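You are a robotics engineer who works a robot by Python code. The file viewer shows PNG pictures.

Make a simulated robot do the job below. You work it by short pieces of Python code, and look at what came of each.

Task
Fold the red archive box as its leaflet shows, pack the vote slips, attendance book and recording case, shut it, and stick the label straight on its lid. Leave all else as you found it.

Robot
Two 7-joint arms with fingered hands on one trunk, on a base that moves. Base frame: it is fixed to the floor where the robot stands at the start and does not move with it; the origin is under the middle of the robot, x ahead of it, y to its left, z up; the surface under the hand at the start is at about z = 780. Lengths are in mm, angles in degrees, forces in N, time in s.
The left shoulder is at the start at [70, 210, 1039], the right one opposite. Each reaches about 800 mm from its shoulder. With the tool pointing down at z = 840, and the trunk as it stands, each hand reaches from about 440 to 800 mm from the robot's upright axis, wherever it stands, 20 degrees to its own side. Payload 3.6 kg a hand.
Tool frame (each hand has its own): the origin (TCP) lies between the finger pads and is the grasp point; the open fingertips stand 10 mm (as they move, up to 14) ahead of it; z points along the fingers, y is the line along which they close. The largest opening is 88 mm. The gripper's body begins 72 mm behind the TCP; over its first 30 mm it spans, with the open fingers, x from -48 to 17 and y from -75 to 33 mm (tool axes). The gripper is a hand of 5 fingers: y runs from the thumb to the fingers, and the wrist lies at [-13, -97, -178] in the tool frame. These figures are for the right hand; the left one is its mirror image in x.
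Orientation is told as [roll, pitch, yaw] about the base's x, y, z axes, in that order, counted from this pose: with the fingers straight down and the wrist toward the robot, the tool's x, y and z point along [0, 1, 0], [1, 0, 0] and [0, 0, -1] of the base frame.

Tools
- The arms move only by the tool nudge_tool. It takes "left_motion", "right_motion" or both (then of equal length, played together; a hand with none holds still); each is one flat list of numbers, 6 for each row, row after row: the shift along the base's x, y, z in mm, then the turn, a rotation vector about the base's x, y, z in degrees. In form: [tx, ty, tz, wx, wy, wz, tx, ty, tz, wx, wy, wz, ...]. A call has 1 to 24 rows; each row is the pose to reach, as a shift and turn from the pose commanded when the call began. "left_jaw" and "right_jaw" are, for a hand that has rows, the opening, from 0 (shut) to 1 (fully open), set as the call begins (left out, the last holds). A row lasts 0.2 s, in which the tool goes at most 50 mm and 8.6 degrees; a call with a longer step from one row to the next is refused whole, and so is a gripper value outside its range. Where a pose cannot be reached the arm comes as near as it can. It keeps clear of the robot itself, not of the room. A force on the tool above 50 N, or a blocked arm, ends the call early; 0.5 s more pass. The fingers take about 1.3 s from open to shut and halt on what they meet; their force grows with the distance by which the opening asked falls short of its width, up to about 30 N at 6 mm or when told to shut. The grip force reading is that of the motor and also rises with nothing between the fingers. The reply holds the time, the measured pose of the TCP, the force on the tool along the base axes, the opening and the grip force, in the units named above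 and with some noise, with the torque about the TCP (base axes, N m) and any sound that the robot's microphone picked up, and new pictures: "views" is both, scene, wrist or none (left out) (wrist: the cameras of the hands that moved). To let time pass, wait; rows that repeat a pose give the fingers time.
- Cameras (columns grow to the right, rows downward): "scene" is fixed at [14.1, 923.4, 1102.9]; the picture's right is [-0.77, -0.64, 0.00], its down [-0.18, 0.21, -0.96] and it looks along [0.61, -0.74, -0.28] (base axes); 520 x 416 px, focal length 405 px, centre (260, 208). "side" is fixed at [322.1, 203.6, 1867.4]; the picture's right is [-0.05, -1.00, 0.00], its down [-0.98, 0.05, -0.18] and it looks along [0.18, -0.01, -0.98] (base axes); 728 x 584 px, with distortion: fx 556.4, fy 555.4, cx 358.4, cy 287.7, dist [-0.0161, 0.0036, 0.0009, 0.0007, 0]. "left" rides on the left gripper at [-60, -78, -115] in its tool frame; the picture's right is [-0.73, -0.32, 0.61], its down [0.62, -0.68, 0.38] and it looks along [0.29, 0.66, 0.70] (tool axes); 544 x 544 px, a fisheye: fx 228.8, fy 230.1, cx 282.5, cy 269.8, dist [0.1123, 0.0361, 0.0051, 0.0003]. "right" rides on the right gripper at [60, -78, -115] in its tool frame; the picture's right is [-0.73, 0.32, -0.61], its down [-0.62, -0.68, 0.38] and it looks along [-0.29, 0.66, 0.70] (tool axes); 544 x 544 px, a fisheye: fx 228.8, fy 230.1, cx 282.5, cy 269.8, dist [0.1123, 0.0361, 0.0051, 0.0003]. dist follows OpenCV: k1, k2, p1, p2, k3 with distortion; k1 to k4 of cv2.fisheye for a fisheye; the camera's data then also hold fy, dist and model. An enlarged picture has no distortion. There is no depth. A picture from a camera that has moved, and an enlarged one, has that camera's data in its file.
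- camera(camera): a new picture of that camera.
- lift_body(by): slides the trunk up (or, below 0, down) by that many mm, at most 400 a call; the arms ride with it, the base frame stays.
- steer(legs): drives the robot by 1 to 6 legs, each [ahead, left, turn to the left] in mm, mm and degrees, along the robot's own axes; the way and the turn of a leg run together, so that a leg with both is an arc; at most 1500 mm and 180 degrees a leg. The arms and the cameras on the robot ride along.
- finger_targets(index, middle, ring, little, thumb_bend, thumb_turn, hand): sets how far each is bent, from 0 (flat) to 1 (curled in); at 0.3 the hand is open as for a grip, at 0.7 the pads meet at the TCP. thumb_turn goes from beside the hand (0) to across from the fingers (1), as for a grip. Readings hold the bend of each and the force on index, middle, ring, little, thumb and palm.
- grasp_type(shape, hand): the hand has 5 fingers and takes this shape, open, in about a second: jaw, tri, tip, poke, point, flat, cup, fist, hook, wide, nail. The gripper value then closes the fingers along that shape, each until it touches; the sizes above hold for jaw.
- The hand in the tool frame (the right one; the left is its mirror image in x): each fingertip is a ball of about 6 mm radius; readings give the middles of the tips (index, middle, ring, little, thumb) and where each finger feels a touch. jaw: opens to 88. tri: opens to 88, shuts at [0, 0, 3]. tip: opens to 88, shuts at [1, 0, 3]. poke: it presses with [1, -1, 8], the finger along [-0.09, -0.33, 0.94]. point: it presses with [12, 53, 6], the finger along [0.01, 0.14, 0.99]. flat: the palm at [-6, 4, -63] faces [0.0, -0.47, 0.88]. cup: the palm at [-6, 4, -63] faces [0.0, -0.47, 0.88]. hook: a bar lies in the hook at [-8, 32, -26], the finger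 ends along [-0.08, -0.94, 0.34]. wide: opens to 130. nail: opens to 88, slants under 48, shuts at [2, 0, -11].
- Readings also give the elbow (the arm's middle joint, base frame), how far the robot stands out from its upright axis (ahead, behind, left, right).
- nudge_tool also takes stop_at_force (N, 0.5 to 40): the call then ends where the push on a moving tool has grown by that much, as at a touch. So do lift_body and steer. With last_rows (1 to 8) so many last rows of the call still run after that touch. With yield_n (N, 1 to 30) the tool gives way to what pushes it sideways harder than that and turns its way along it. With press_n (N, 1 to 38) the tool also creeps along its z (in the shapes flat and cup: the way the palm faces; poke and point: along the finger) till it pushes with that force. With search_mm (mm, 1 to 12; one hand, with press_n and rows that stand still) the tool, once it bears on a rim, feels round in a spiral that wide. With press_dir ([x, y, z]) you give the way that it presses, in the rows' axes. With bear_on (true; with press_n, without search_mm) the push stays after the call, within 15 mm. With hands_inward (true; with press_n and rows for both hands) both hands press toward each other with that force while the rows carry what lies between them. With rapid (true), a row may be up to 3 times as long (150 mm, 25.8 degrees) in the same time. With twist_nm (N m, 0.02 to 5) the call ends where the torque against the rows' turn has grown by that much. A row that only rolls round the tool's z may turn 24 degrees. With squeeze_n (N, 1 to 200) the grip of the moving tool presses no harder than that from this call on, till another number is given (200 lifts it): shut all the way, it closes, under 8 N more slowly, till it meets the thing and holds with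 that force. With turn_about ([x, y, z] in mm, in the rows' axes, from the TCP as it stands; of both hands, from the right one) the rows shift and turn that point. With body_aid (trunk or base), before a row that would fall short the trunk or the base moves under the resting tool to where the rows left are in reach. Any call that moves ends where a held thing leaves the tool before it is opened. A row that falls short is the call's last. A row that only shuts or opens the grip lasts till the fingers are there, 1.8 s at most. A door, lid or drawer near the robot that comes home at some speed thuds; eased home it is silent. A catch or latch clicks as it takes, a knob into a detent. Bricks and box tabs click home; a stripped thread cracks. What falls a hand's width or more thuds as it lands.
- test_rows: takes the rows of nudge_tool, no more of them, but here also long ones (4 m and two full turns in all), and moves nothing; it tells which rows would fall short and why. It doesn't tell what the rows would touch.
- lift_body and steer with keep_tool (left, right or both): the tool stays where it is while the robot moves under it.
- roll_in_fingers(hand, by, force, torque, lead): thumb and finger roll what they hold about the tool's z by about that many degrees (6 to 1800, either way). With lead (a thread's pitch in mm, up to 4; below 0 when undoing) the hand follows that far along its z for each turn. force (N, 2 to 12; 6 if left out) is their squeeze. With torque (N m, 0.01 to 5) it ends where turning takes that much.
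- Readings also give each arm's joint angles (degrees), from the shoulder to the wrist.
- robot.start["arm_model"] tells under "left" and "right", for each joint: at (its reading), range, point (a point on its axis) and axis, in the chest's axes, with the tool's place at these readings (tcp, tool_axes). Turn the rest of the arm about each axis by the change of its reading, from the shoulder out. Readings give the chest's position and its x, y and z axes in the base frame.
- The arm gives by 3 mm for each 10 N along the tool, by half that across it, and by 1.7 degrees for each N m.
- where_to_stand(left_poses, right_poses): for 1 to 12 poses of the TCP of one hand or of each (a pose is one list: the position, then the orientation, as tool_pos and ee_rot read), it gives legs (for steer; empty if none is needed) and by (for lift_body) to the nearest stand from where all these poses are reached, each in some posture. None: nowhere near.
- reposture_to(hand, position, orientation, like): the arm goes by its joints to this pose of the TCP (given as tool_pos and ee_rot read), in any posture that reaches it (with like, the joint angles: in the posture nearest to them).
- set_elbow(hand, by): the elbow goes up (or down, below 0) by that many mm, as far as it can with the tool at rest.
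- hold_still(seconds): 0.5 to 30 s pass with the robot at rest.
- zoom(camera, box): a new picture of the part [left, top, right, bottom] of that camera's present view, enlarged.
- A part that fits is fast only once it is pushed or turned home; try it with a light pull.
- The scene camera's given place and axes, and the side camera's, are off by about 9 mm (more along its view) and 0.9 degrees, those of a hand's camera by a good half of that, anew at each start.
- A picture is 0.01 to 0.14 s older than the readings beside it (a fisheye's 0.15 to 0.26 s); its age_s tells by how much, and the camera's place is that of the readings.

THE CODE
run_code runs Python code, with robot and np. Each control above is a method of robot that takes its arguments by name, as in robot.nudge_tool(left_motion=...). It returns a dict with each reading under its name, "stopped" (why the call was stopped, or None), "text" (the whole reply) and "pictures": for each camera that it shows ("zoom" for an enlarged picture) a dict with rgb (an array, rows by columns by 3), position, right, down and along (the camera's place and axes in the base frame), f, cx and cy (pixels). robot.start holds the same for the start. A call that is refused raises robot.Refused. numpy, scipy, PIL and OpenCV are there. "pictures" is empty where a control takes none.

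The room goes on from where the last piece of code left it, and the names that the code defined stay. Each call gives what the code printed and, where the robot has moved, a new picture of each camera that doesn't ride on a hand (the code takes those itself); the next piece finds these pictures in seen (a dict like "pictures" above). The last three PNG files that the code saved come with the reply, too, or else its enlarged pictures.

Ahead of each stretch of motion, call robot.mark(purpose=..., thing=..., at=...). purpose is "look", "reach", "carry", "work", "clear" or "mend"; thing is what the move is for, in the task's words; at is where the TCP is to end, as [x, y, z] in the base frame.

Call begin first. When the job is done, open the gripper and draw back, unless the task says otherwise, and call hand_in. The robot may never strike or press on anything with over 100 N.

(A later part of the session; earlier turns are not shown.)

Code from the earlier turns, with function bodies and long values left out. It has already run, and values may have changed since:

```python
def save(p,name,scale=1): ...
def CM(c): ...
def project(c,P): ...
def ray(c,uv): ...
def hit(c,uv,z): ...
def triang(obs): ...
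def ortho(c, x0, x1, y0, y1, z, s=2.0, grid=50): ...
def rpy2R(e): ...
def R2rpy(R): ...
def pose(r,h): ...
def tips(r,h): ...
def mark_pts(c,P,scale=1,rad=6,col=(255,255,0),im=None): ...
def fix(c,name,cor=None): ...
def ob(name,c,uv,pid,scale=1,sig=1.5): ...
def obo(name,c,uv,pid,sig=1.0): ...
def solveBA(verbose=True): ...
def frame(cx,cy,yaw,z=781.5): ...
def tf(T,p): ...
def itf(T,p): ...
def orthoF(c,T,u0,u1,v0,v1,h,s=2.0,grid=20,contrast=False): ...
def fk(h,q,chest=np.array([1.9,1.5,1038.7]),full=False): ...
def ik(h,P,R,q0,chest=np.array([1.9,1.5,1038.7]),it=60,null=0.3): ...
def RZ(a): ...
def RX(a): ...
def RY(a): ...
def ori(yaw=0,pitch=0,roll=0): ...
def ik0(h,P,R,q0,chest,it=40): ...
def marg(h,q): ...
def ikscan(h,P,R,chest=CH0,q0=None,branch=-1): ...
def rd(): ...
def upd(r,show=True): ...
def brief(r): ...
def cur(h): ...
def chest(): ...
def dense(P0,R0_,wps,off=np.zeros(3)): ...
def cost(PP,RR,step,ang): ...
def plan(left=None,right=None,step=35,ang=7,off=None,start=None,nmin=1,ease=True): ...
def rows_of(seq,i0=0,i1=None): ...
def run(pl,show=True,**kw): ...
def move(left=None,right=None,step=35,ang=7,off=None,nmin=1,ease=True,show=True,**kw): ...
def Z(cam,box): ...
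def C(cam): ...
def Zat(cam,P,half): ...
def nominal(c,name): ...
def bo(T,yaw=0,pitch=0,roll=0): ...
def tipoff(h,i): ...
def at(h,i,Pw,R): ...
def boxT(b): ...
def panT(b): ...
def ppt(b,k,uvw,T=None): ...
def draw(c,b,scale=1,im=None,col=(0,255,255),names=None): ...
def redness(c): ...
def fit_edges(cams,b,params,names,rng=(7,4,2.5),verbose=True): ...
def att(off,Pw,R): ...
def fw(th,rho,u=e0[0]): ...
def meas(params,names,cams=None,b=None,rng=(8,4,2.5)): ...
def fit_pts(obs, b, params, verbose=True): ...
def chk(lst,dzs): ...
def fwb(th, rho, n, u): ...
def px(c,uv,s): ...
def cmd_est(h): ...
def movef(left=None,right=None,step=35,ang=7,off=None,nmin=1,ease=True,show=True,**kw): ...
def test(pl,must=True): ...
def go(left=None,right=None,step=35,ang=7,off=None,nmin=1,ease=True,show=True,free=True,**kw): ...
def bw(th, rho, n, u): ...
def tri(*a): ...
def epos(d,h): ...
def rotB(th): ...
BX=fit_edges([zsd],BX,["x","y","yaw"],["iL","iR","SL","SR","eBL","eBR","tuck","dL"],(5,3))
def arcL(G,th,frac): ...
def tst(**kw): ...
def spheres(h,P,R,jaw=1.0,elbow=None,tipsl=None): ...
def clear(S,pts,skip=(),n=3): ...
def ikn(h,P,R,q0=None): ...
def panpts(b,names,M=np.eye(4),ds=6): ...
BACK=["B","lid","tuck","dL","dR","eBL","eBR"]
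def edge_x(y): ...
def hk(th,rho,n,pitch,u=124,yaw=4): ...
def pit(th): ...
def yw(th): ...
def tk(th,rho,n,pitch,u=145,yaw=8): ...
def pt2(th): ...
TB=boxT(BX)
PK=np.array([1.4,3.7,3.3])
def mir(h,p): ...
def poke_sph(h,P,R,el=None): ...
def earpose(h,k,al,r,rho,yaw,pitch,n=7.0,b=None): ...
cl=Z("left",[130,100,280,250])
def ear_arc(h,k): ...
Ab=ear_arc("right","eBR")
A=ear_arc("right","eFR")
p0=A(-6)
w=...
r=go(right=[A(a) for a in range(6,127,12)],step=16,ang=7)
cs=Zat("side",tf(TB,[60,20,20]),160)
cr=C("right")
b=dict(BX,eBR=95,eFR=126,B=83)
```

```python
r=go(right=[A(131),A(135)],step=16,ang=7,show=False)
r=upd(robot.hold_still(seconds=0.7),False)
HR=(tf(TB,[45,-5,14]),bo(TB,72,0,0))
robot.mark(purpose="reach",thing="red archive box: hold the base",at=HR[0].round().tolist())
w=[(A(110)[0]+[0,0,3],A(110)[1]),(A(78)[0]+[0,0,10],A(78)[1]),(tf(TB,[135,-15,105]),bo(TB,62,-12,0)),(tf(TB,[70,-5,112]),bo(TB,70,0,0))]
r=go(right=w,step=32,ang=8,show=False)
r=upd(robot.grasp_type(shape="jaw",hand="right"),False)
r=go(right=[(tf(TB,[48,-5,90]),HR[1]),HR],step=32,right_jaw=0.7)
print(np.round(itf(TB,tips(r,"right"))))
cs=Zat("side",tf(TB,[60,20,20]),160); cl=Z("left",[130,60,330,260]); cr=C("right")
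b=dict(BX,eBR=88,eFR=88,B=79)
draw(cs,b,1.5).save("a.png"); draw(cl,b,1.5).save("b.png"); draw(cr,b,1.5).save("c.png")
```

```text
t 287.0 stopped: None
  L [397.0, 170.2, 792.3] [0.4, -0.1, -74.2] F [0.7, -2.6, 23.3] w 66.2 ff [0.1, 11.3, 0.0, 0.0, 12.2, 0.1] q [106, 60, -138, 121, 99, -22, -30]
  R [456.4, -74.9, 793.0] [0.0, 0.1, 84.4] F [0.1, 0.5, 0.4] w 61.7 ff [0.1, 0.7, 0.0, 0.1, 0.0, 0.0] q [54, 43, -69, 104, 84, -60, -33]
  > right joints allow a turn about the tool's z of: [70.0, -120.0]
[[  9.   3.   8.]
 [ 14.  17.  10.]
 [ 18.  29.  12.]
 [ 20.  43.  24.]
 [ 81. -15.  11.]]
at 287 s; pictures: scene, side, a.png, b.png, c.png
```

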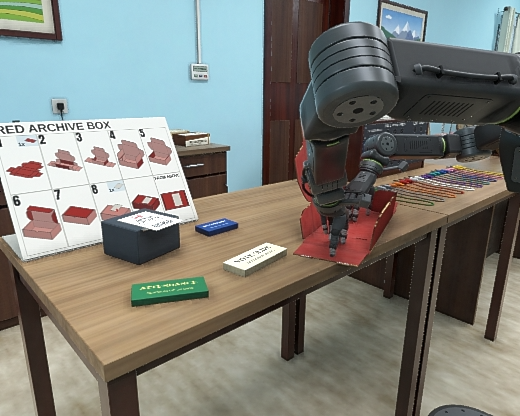

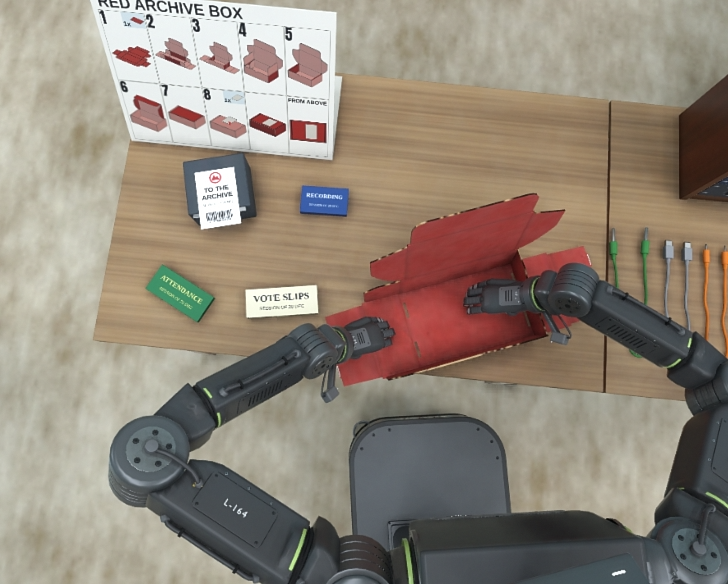

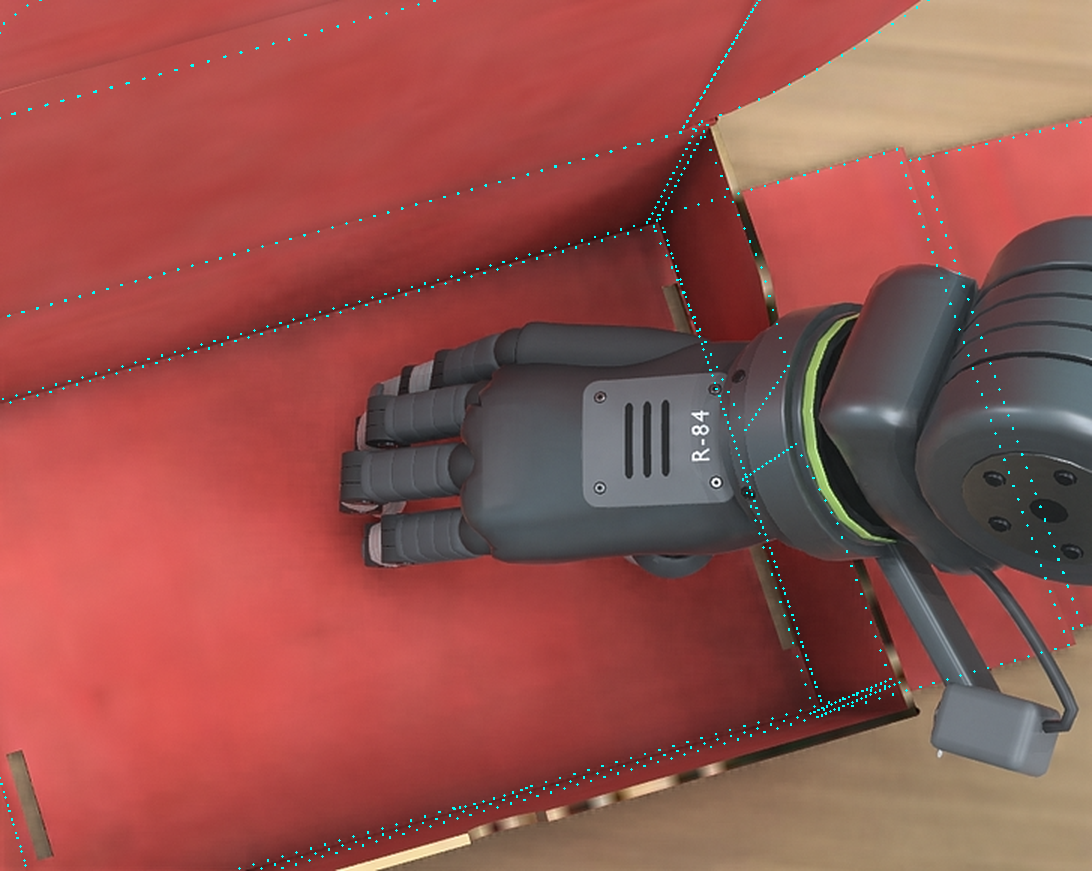

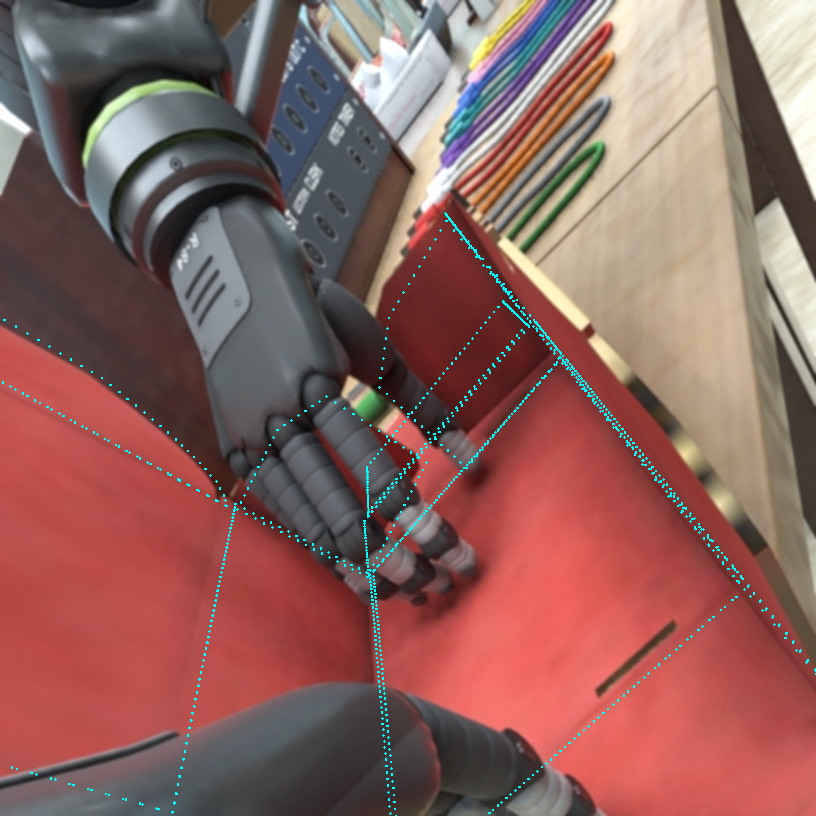

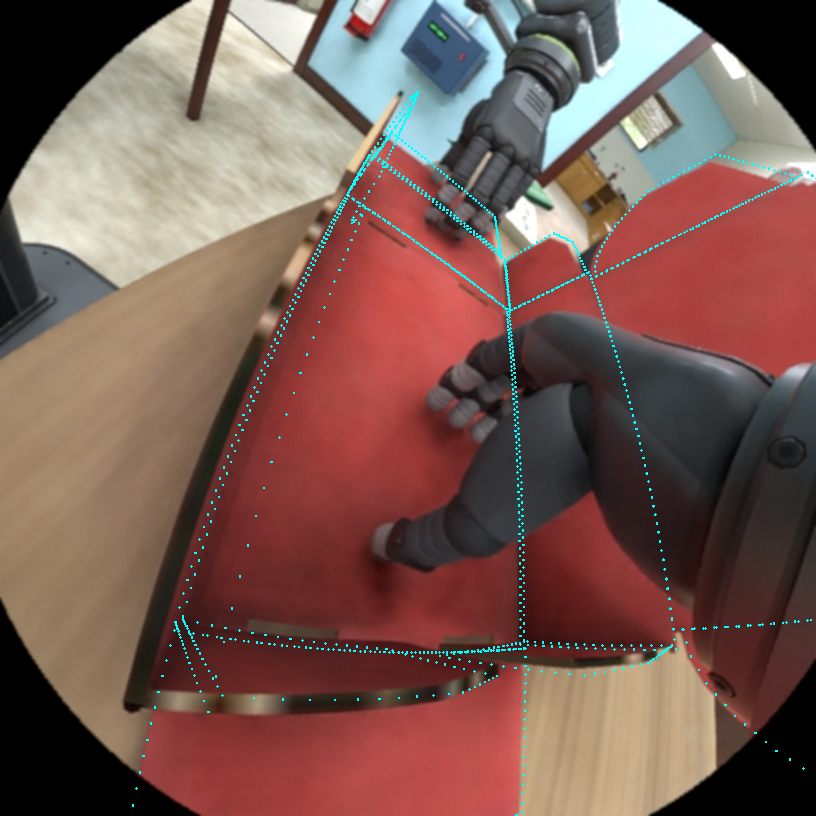

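```python
r=upd(robot.nudge_tool(right_motion=[0,0,-2,0,0,0]*3,press_n=24,bear_on=True),False)
BX.update(eBR=88,eFR=88,B=79,F=84)
A=ear_arc("left","eBL"); p0=A(-4)
robot.mark(purpose="reach",thing="red archive box: back left ear",at=p0[0].round().tolist())
P,R=cur("left")
r=go(left=[(P+[0,0,30],R),(tf(TB,[-235,45,70]),bo(TB,-74,-18,0))],step=32,ang=8,show=False)
r=upd(robot.grasp_type(shape="poke",hand="left"),False)
w=[(tf(TB,[-222,100,62]),p0[1]),(p0[0]+TB[:3,:3]@[-8,2,3],p0[1]),p0]
r=go(left=w,step=32,ang=8); print(r["left_fingertips"],np.round(itf(TB,tips(r,"left")[0])))
cs=Zat("side",tf(TB,[-100,20,20]),200); cl=C("left"); cr=C("right"); cz=Zat("scene",bw(90,60,0,-60),200)
b=fit_edges([cl,cr,cs,cz],BX,["x","y","yaw","B","lid","F"],["dR","dL","tuck","eBL","iR","SR","iL","SL","eFL","F"],rng=(7,4,2.5))
draw(cs,b,1.5).save("a.png"); draw(cl,b,1.5).save("b.png"); draw(cz,b,1.5).save("c.png")
```

```text
t 293.6 stopped: None
  L [505.8, 163.4, 818.1] [-0.1, -22.2, -59.4] F [0.7, 0.6, 0.5] w 0.1 ff [0.4, 0.0, 0.0, 0.1, 0.1, 0.0] q [80, 63, -107, 104, 136, -15, -65]
  R [458.5, -73.0, 791.8] [-0.1, -0.3, 84.3] F [-1.2, -0.3, 23.6] w 59.4 ff [8.9, 5.2, 0.0, 0.0, 9.2, 0.1] q [54, 42, -69, 104, 83, -59, -34]
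  > left joints allow a turn about the tool's z of: [150.0, -40.0]
[[-1.7, -0.8, 1.4], [6.1, -2.9, -39.0], [20.7, -6.4, -45.9], [31.1, -6.8, -51.8], [-4.7, -3.0, -34.7]] [-176.   94.   37.]
fit n=808 med=0.64 {'x': 450.8, 'y': -28.8, 'yaw': 12.6, 'B': 80.3, 'lid': -1.9, 'F': 83.9}
at 294 s; pictures: scene, side, a.png, b.png, c.png
```

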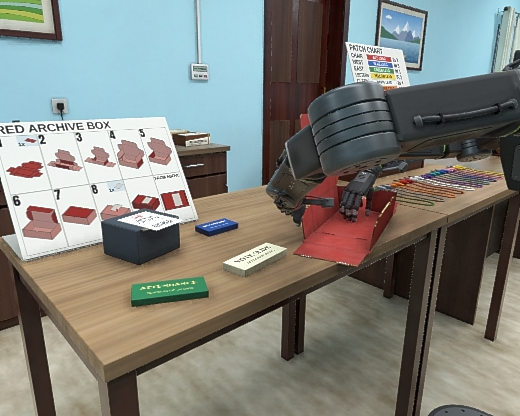

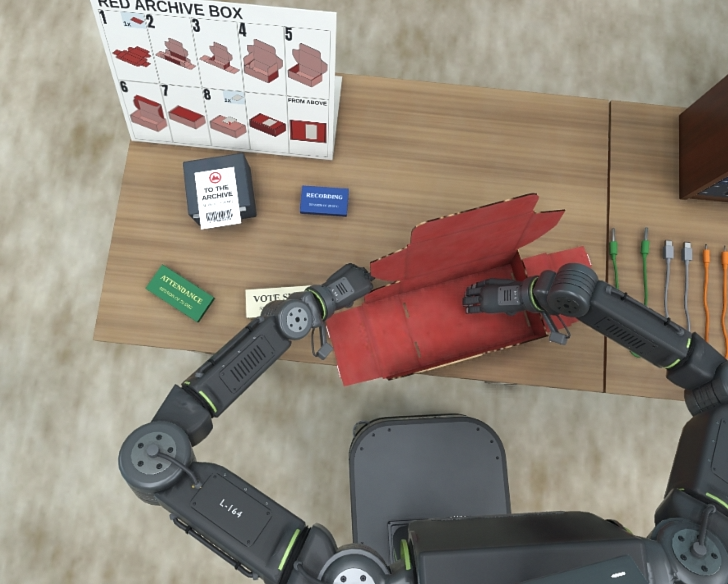

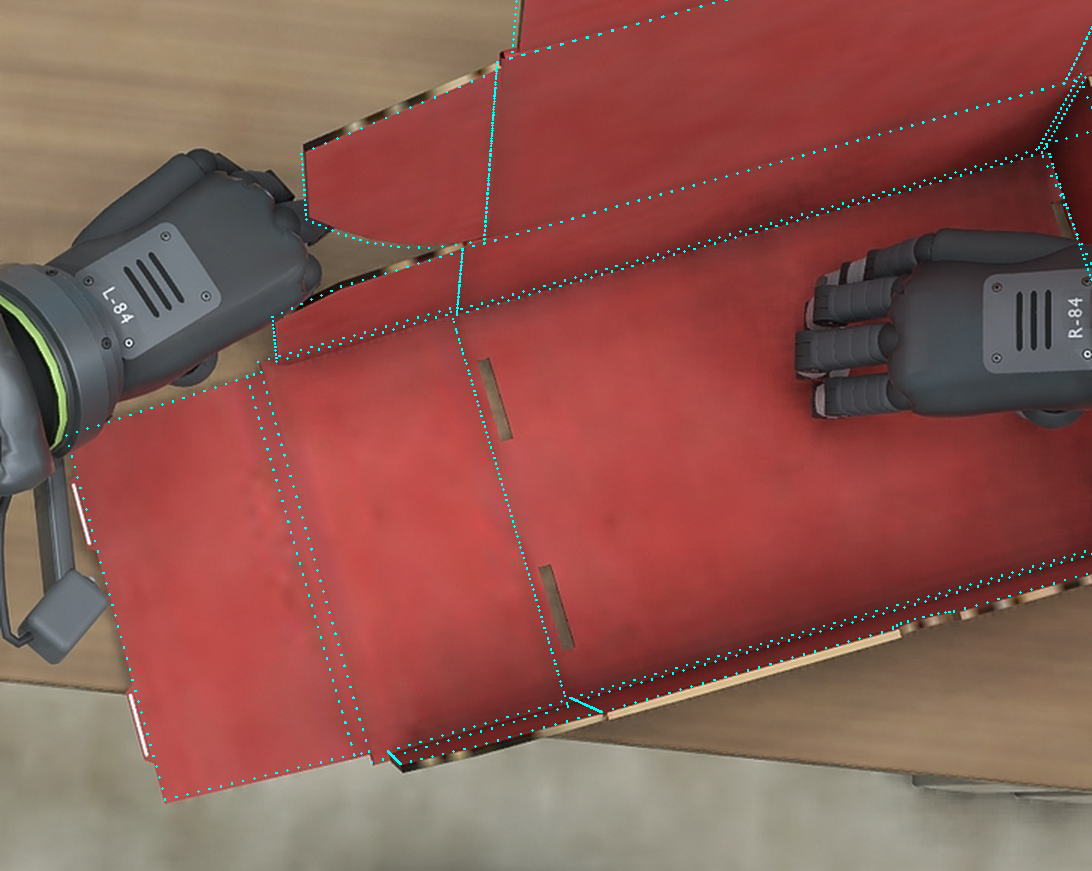

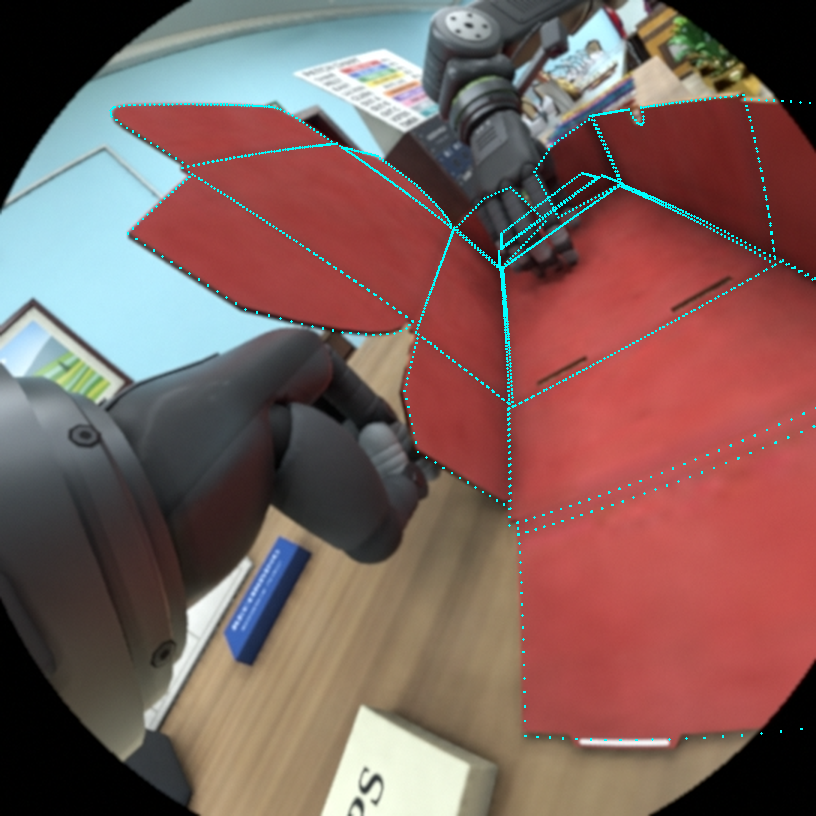

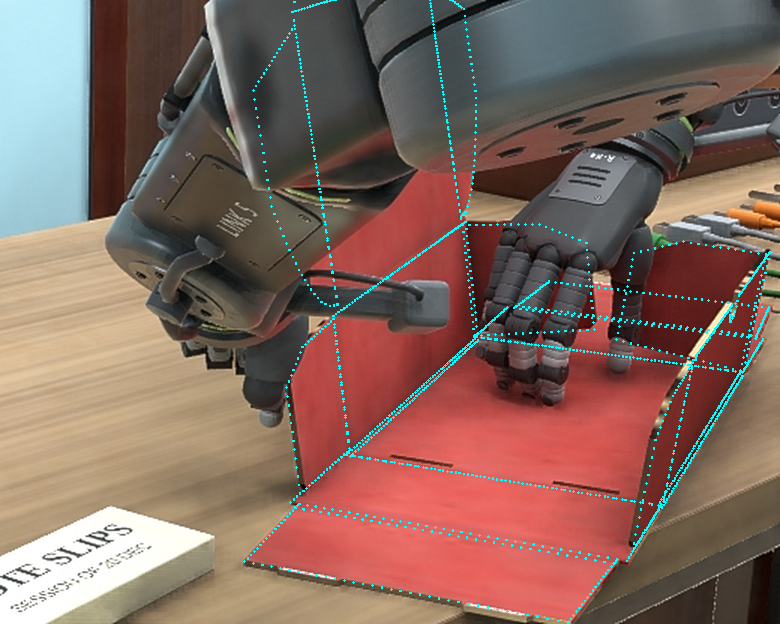

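```python
BX.update(x=450.6,y=-29.0,yaw=12.6,B=80,lid=-1,F=84); TB=boxT(BX)
PK=np.array([1.7,-1.0,1.8])
def ear_arcL(k):
    if k[1]=="B": f=lambda a:(55,np.interp(a,[0,60,120],[39,38,36]),np.interp(a,[0,60,126],[72,72,74]),-22)
    else: f=lambda a:(57,np.interp(a,[0,30,80,120],[49,48,40,34]),np.interp(a,[0,60,126],[74,76,78]),np.interp(a,[0,60],[-26,-22]))
    return lambda a,n=7.0: earpose("left",k,a,*f(a),n=n)
for k in ("eBL","eFL"):
    A=ear_arcL(k); q0=None
    for a in (-6,0,20,45,70,90,110,132):
        PR=A(a); q,e,el=ikn("left",*PR,q0); q0=q
        b=dict(BX); b[k]=max(a,0)
        if k=="eFL": b["eBL"]=88
        print(k,a,np.round(itf(TB,PR[0])),np.round(q).astype(int),round(e,3),clear(poke_sph("left",*PR,el),panpts(b,BACK+["F","eFL"]),n=4))
A=ear_arcL("eBL")
robot.mark(purpose="work",thing="red archive box: fold the back left ear in",at=A(132)[0].round().tolist())
r=go(left=[A(a) for a in range(0,133,12)],step=16,ang=7)
print(r["left_fingertips"][0],r["left_touch"])
cs=Zat("side",tf(TB,[-80,20,20]),160); cr=C("right")
b=dict(BX,eBL=130)
draw(cs,b,1.5).save("a.png"); draw(cr,b,1.5).save("c.png")
```

```text
eBL -6 [-170.   98.   39.] [  80   61 -107  104  136  -14  -64] 0.0 [('thk', 0), ('idx', 4), ('tht', 5), ('mid', 13)]
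eBL 0 [-171.   92.   40.] [  81   62 -108  105  135  -14  -63] 0.0 [('idx', -2), ('thk', 6), ('tht', 6), ('mid', 8)]
eBL 20 [-170.   73.   44.] [  84   64 -113  110  133  -10  -60] 0.0 [('idx', -3), ('thk', 3), ('tht', 5), ('mid', 8)]
eBL 45 [-161.   51.   47.] [  92   63 -123  115  129   -4  -54] 0.0 [('idx', -3), ('thk', 6), ('tht', 6), ('mid', 8)]
eBL 70 [-143.   36.   49.] [ 100   58 -133  118  128    3  -49] 0.0 [('idx', -3), ('mid', 6), ('tht', 10), ('thk', 13)]
eBL 90 [-124.   29.   50.] [ 102   53 -137  119  130    7  -49] 0.0 [('idx', -2), ('mid', 5), ('tht', 13), ('ring', 14)]
eBL 110 [-105.   30.   49.] [ 103   49 -137  118  132    9  -48] 0.0 [('idx', 0), ('mid', 3), ('ring', 9), ('tht', 16)]
eBL 132 [-85.  37.  47.] [ 101   45 -135  115  133    9  -47] 0.0 [('mid', 1), ('idx', 2), ('ring', 3), ('lit', 9)]
eFL -6 [-172.  -93.   51.] [ 107   71 -153  141  128   15  -67] 0.0 [('idx', 7), ('mid', 8), ('ring', 15), ('tht', 24)]
eFL 0 [-173.  -87.   51.] [ 107   72 -152  140  127   14  -65] 0.0 [('idx', 2), ('mid', 9), ('ring', 18), ('tht', 20)]
eFL 20 [-172.  -67.   53.] [ 108   70 -150  137  128   10  -63] 0.0 [('idx', 1), ('mid', 10), ('ring', 17), ('tht', 20)]
eFL 45 [-162.  -44.   52.] [ 108   65 -147  133  131    8  -60] 0.0 [('idx', 0), ('mid', 8), ('ring', 15), ('tht', 17)]
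eFL 70 [-143.  -28.   50.] [ 106   59 -143  129  133    9  -58] 0.0 [('idx', -2), ('mid', 7), ('tht', 14), ('ring', 16)]
eFL 90 [-124.  -21.   48.] [ 104   54 -141  127  134   10  -57] 0.0 [('idx', -2), ('mid', 7), ('tht', 11), ('ring', 18)]
eFL 110 [-104.  -21.   45.] [ 103   49 -141  126  136   13  -56] 0.0 [('idx', -1), ('lit', 7), ('tht', 8), ('mid', 9)]
eFL 132 [-84. -29.  42.] [ 103   44 -141  126  139   17  -56] 0.0 [('idx', 0), ('thk', 4), ('tht', 5), ('mid', 12)]
t 296.1 stopped: None
  L [468.0, 62.0, 830.7] [-0.1, -22.0, -61.0] F [-0.8, 0.1, 0.6] w 0.1 ff [0.2, 2.0, 0.1, 0.1, 0.0, 0.0] q [101, 45, -135, 116, 139, 10, -53]
  R [458.8, -73.1, 791.6] [-0.2, -0.3, 84.3] F [0.1, 0.2, 22.4] w 58.2 ff [7.7, 6.4, 0.0, 0.1, 9.0, 0.1] q [54, 42, -69, 104, 83, -59, -34]
  > left joints allow a turn about the tool's z of: [190.0, -30.0]
[-2.1, 0.3, 2.1] [None, [9.2, 11.9, -19.7], None, None, None]
at 296 s; pictures: scene, side, a.png, c.png
```

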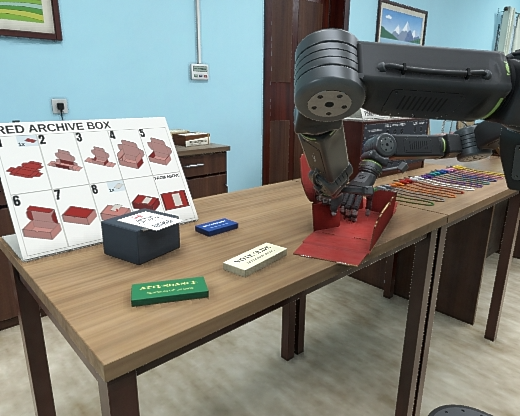

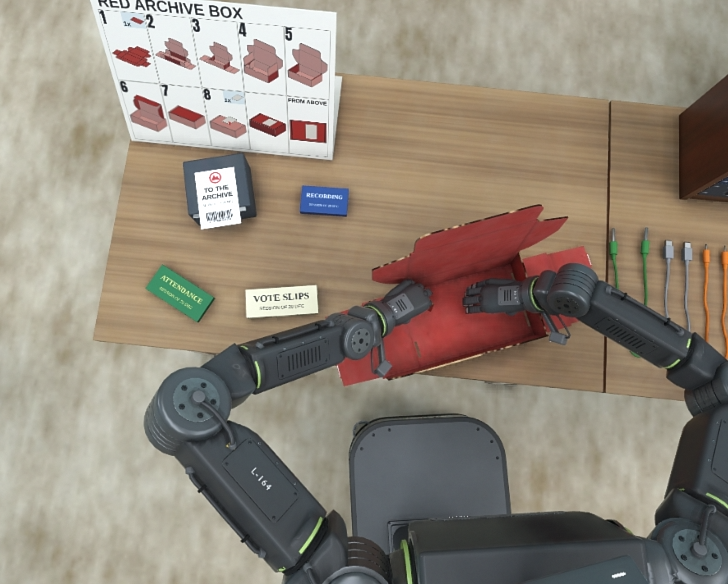

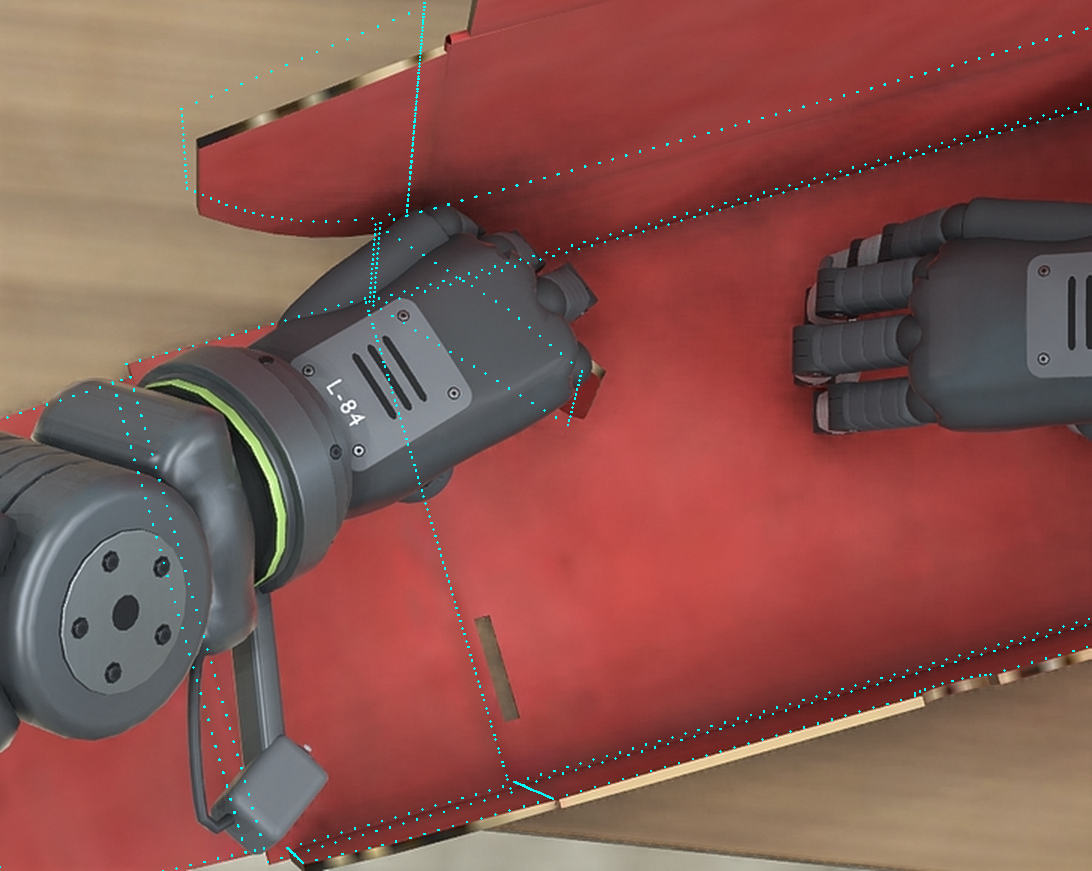

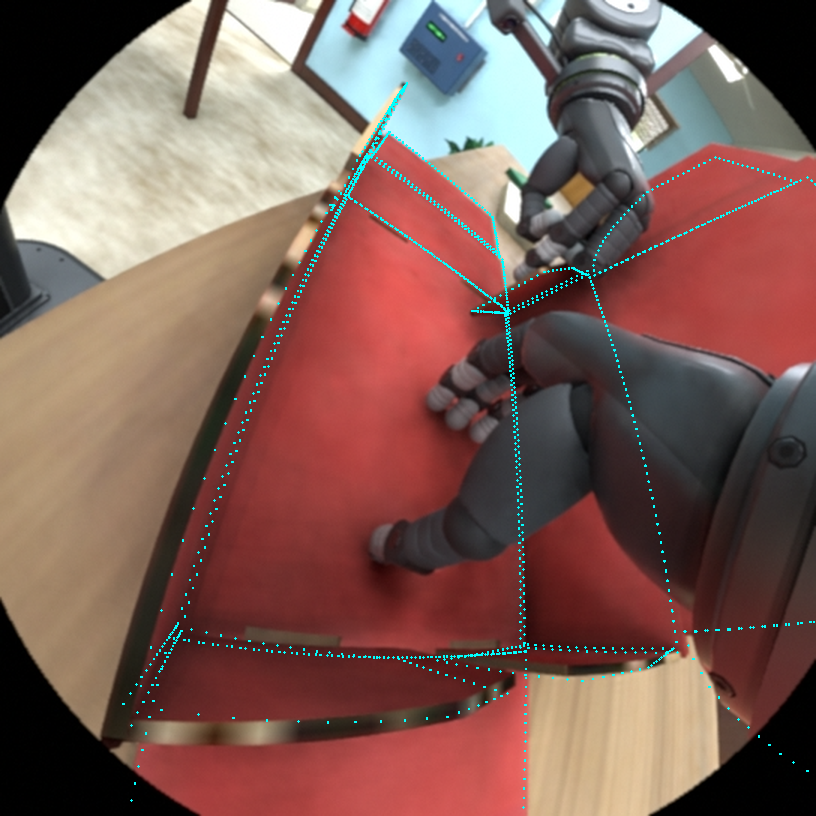

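```python
BX.update(F=82.5,eBL=88)
Ab=A; A=ear_arcL("eFL"); p0=A(-6)
robot.mark(purpose="reach",thing="red archive box: front left ear",at=p0[0].round().tolist())
w=[(Ab(110)[0]+[0,0,4],Ab(110)[1]),(Ab(78)[0]+[0,0,10],Ab(78)[1]),(tf(TB,[-196,-40,70]),bo(TB,-74,-25,0)),(tf(TB,[-198,-92,66]),p0[1]),p0]
w2=[A(a) for a in range(0,133,12)]
print(tst(left=w+w2))
r=go(left=w,step=32,ang=8,show=False)
cs=Zat("side",tf(TB,[-80,20,20]),160); draw(cs,BX,1.5).save("a.png")
robot.mark(purpose="work",thing="red archive box: fold the front left ear in",at=A(132)[0].round().tolist())
r=go(left=w2,step=16,ang=7)
print(r["left_fingertips"][0],r["left_touch"])
cs=Zat("side",tf(TB,[-80,20,20]),160); cr=C("right")
b=dict(BX,eFL=130)
draw(cs,b,1.5).save("b.png"); draw(cr,b,1.5).save("c.png")
```

```text
every row is in reach
t 301.6 stopped: None
  L [402.2, 48.3, 826.2] [-0.4, -21.7, -64.8] F [0.9, 1.5, 1.3] w 0.1 ff [1.2, 0.0, 0.1, 0.0, 0.0, 0.0] q [76, 57, -106, 128, 37, -17, 33]
  R [458.7, -73.1, 791.6] [-0.1, -0.3, 84.4] F [0.5, 0.4, 23.1] w 58.2 ff [8.3, 6.4, 0.0, 0.0, 8.9, 0.1] q [54, 43, -68, 104, 84, -60, -33]
  > left joints allow a turn about the tool's z of: [290.0, -60.0]
[-2.1, -0.1, 1.5] [[-8.5, 10.3, -19.8], None, None, None, None]
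at 302 s; pictures: scene, side, a.png, b.png, c.png
```

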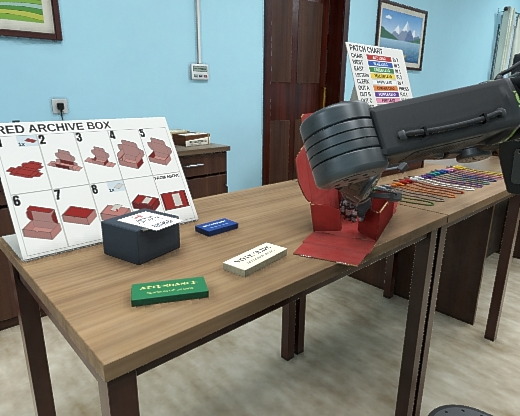

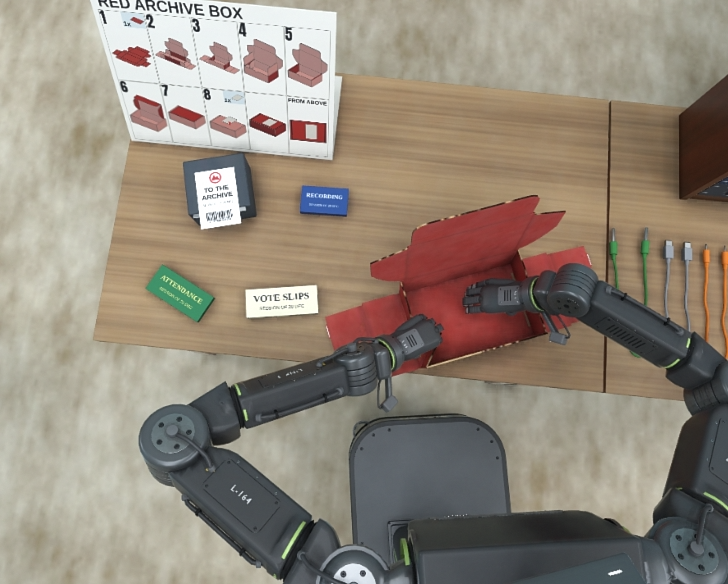

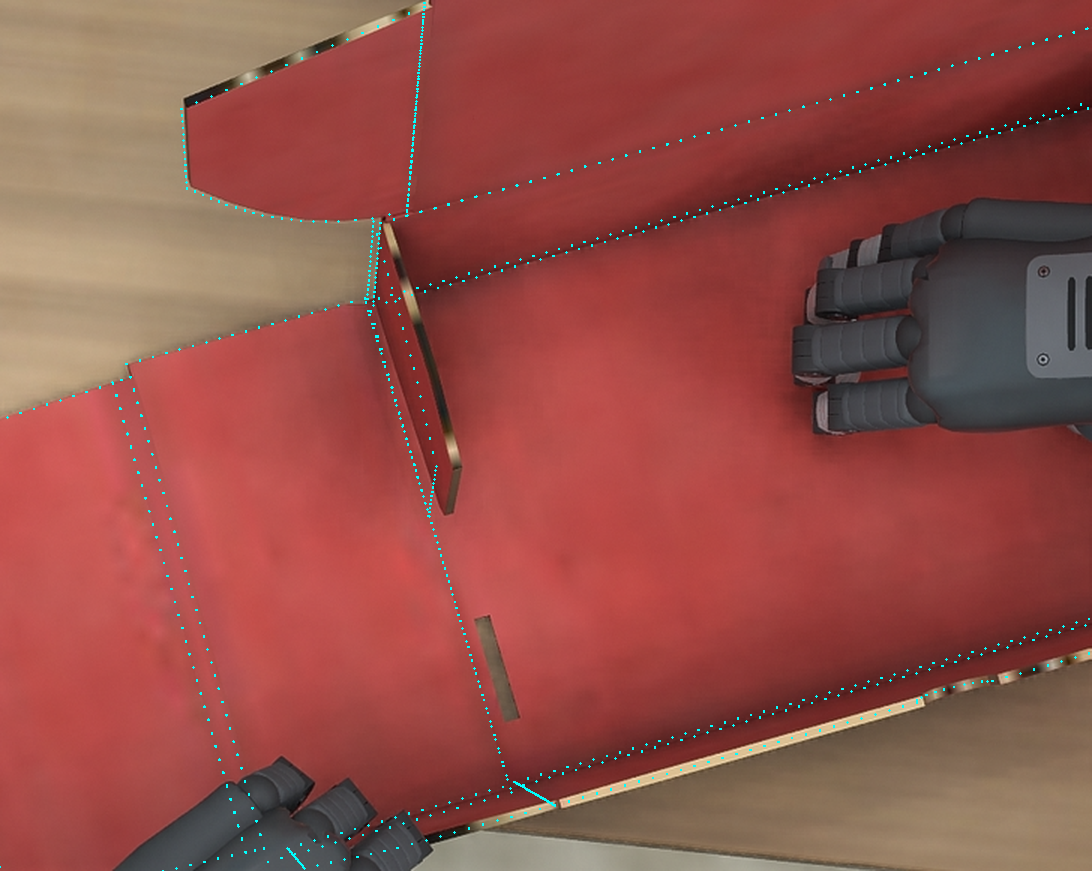

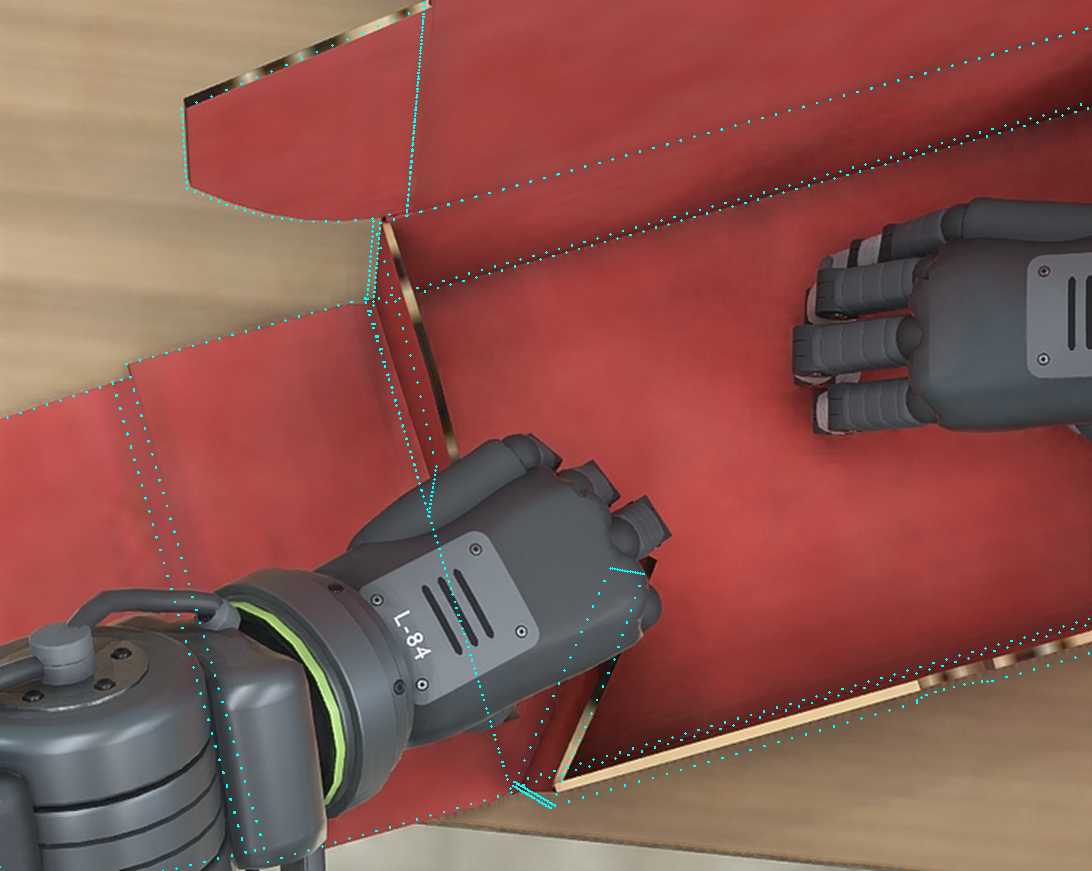

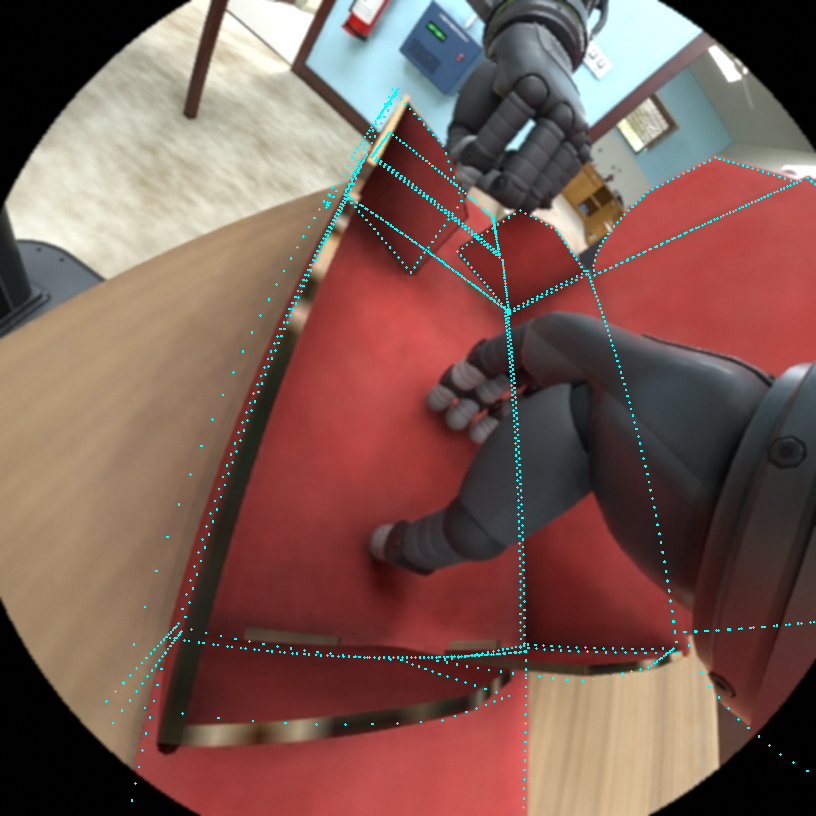

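```python
BX.update(eFL=90,eBL=92)
def wp(su,S,rho,n,v):
    a=np.radians(S); return tf(TB,[su*(117.5+rho*np.cos(a)+n*np.sin(a)),v,1.5+rho*np.sin(a)-n*np.cos(a)])
TJ=np.array([0,-49.5,0.5])
def wth(su,S,rho,n,v,pitch,yaw=85): return att(TJ,wp(su,S,rho,n,v),bo(TB,su*yaw,pitch,0))
E0=wth(-1,0,172,13,-61,-45)
robot.mark(purpose="reach",thing="red archive box: left side wall, from below its overhanging corner",at=wth(-1,0,139,13,-58,-45)[0].round().tolist())
w=[(A(110)[0]+[0,0,3],A(110)[1]),(A(78)[0]+[0,0,8],A(78)[1]),(tf(TB,[-215,-45,70]),bo(TB,-82,-32,0))]
rest=[(E0[0]+[0,0,45],E0[1]),E0]+[wth(-1,S,138,8.5,np.interp(S,[30,80],[-58,-18]),np.interp(S,[45,95],[-45,-25])) for S in range(0,98,8)]
print(tst(left=w+rest))
r=go(left=w,step=32,ang=8,show=False)
r=upd(robot.grasp_type(shape="jaw",hand="left"),False)
r=go(left=[(E0[0]+[0,0,40],E0[1]),E0],step=30,ang=8,left_jaw=1.0)
print(r["left_fingertips"],np.round(itf(TB,tips(r,"left"))))
cs=Zat("side",tf(TB,[-100,20,20]),200); cl=C("left"); cr=C("right"); cz=Zat("scene",tf(TB,[-150,0,40]),200)
draw(cs,BX,1.5).save("a.png"); draw(cl,BX,1.5).save("b.png"); draw(cz,BX,1.5).save("c.png")
```

```text
every row is in reach
t 306.1 stopped: None
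  L [339.9, 206.7, 804.9] [0.2, -45.5, -72.5] F [0.2, 0.2, 0.9] w 81.2 ff [0.1, 0.1, 0.0, 0.1, 0.1, 0.1] q [92, 82, -143, 114, 21, 45, 29]
  R [458.6, -73.1, 791.5] [-0.2, -0.5, 84.3] F [1.3, -0.3, 24.7] w 58.4 ff [8.4, 6.4, 0.0, 0.0, 9.3, 0.0] q [55, 43, -68, 105, 84, -60, -33]
  > left joints allow a turn about the tool's z of: [190.0, -90.0]
[[-5.1, 45.7, 3.0], [9.1, 50.1, 2.5], [22.3, 50.9, -0.6], [35.7, 45.8, -15.1], [0.0, -50.3, 1.3]] [[-220.  -59.   55.]
 [-218.  -44.   59.]
 [-221.  -31.   62.]
 [-236.  -19.   68.]
 [-288.  -60.  -12.]]
at 307 s; pictures: scene, side, a.png, b.png, c.png
```

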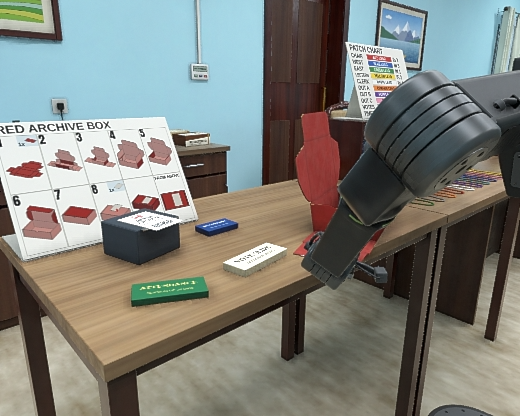

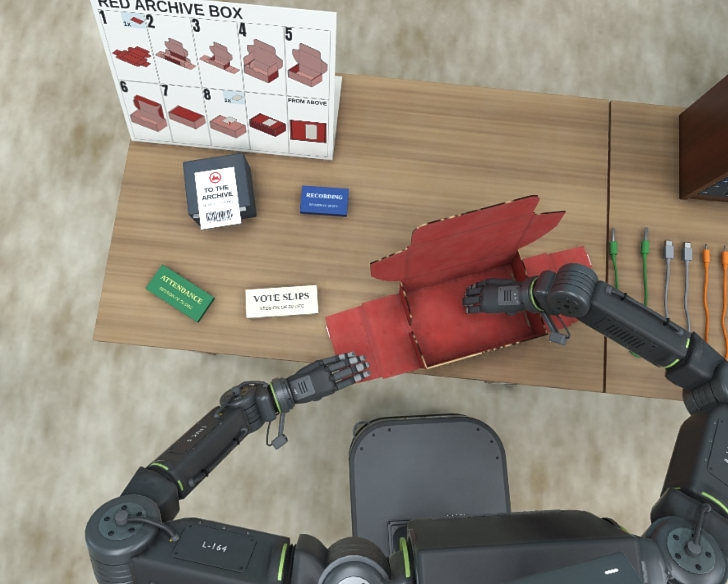

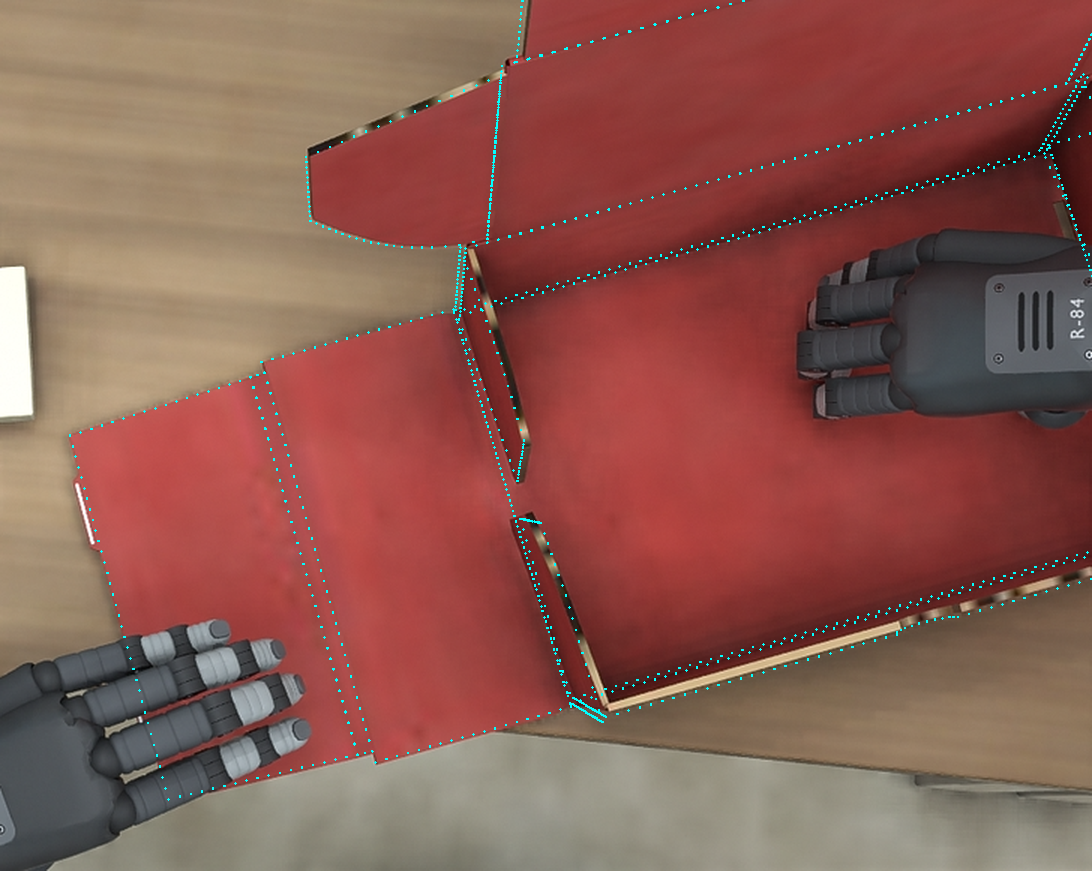

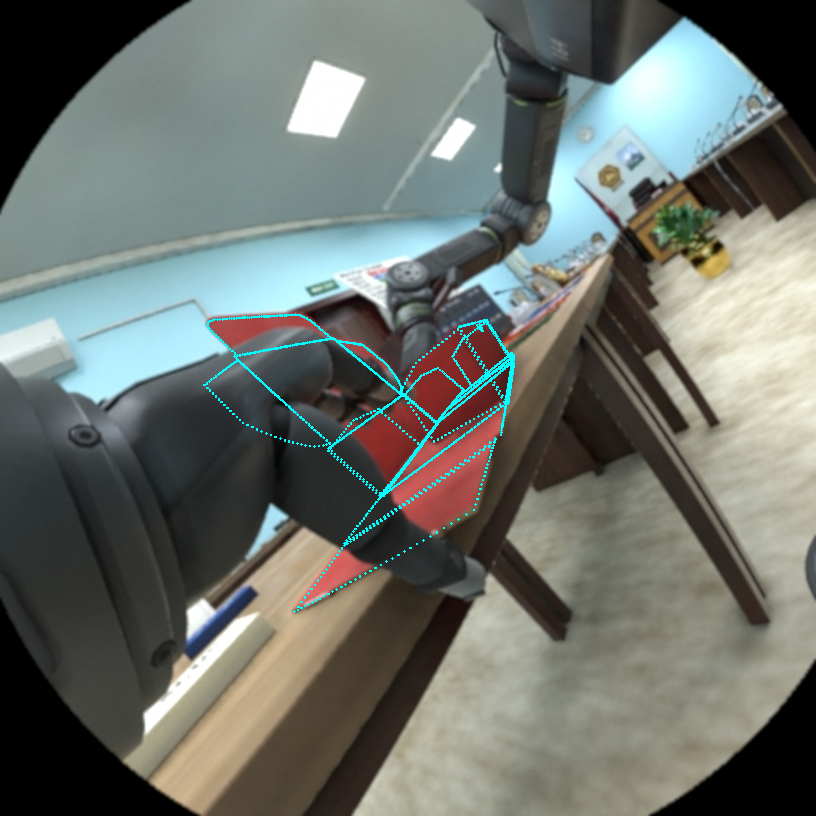

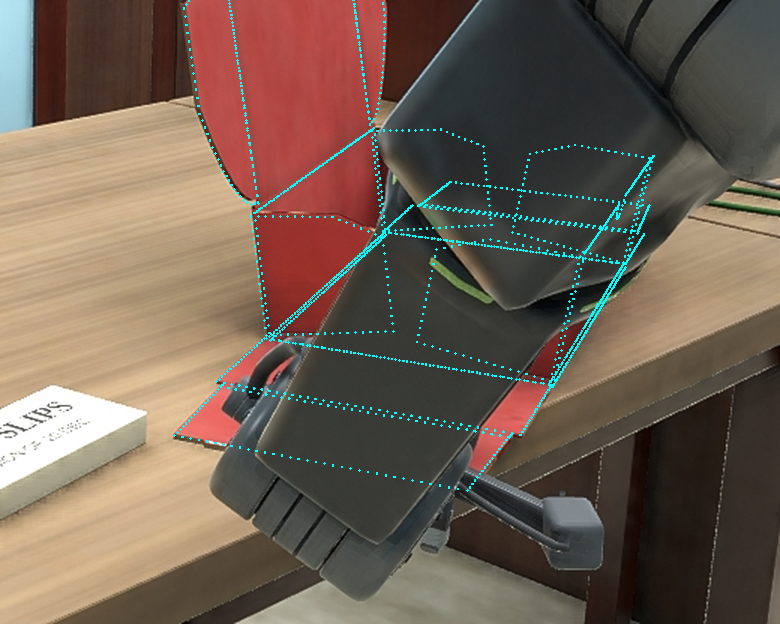

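```python
BX.update(F=85,eFL=87)
TJ=np.array([0,-50.3,1.2])
def tharc(su,S): return wth(su,S,137,8.5,np.interp(S,[30,80],[-58,-18]),np.interp(S,[45,95],[-45,-25]))
robot.mark(purpose="work",thing="red archive box: raise the left side wall",at=tharc(-1,96)[0].round().tolist())
w=[wth(-1,0,150,14,-59,-45),wth(-1,0,139,12,-58,-45)]+[tharc(-1,S) for S in range(4,97,4)]
r=go(left=w,step=20,ang=6)
print(r["left_touch"],np.round(itf(TB,tips(r,"left"))))
cs=Zat("side",tf(TB,[-100,20,20]),200); cl=C("left"); cr=C("right"); cz=Zat("scene",tf(TB,[-150,0,60]),200)
b=dict(BX,SL=89,pL=7,iL=7)
draw(cs,b,1.5).save("a.png"); draw(cl,b,1.5).save("b.png"); draw(cr,b,1.5).save("c.png")
```

```text
t 310.9 stopped: None
  L [420.6, 33.2, 941.5] [0.0, -25.0, -72.5] F [-0.8, 0.2, 0.4] w 77.0 ff [0.1, 0.0, 0.0, 0.1, 0.8, 0.0] q [122, 48, -135, 128, -2, 2, 97]
  R [458.7, -73.1, 791.5] [-0.2, -0.5, 84.3] F [0.5, -0.9, 24.8] w 58.4 ff [8.0, 6.4, 0.0, 0.1, 10.4, 0.0] q [55, 43, -68, 105, 84, -60, -32]
  > left joints allow a turn about the tool's z of: [360.0, -200.0]
[None, None, None, None, [-1.4, -43.1, 5.3]] [[ -22.  -16.  180.]
 [ -22.   -3.  180.]
 [ -23.   10.  184.]
 [ -34.   23.  196.]
 [-109.  -19.  141.]]
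at 311 s; pictures: scene, side, a.png, b.png, c.png
```

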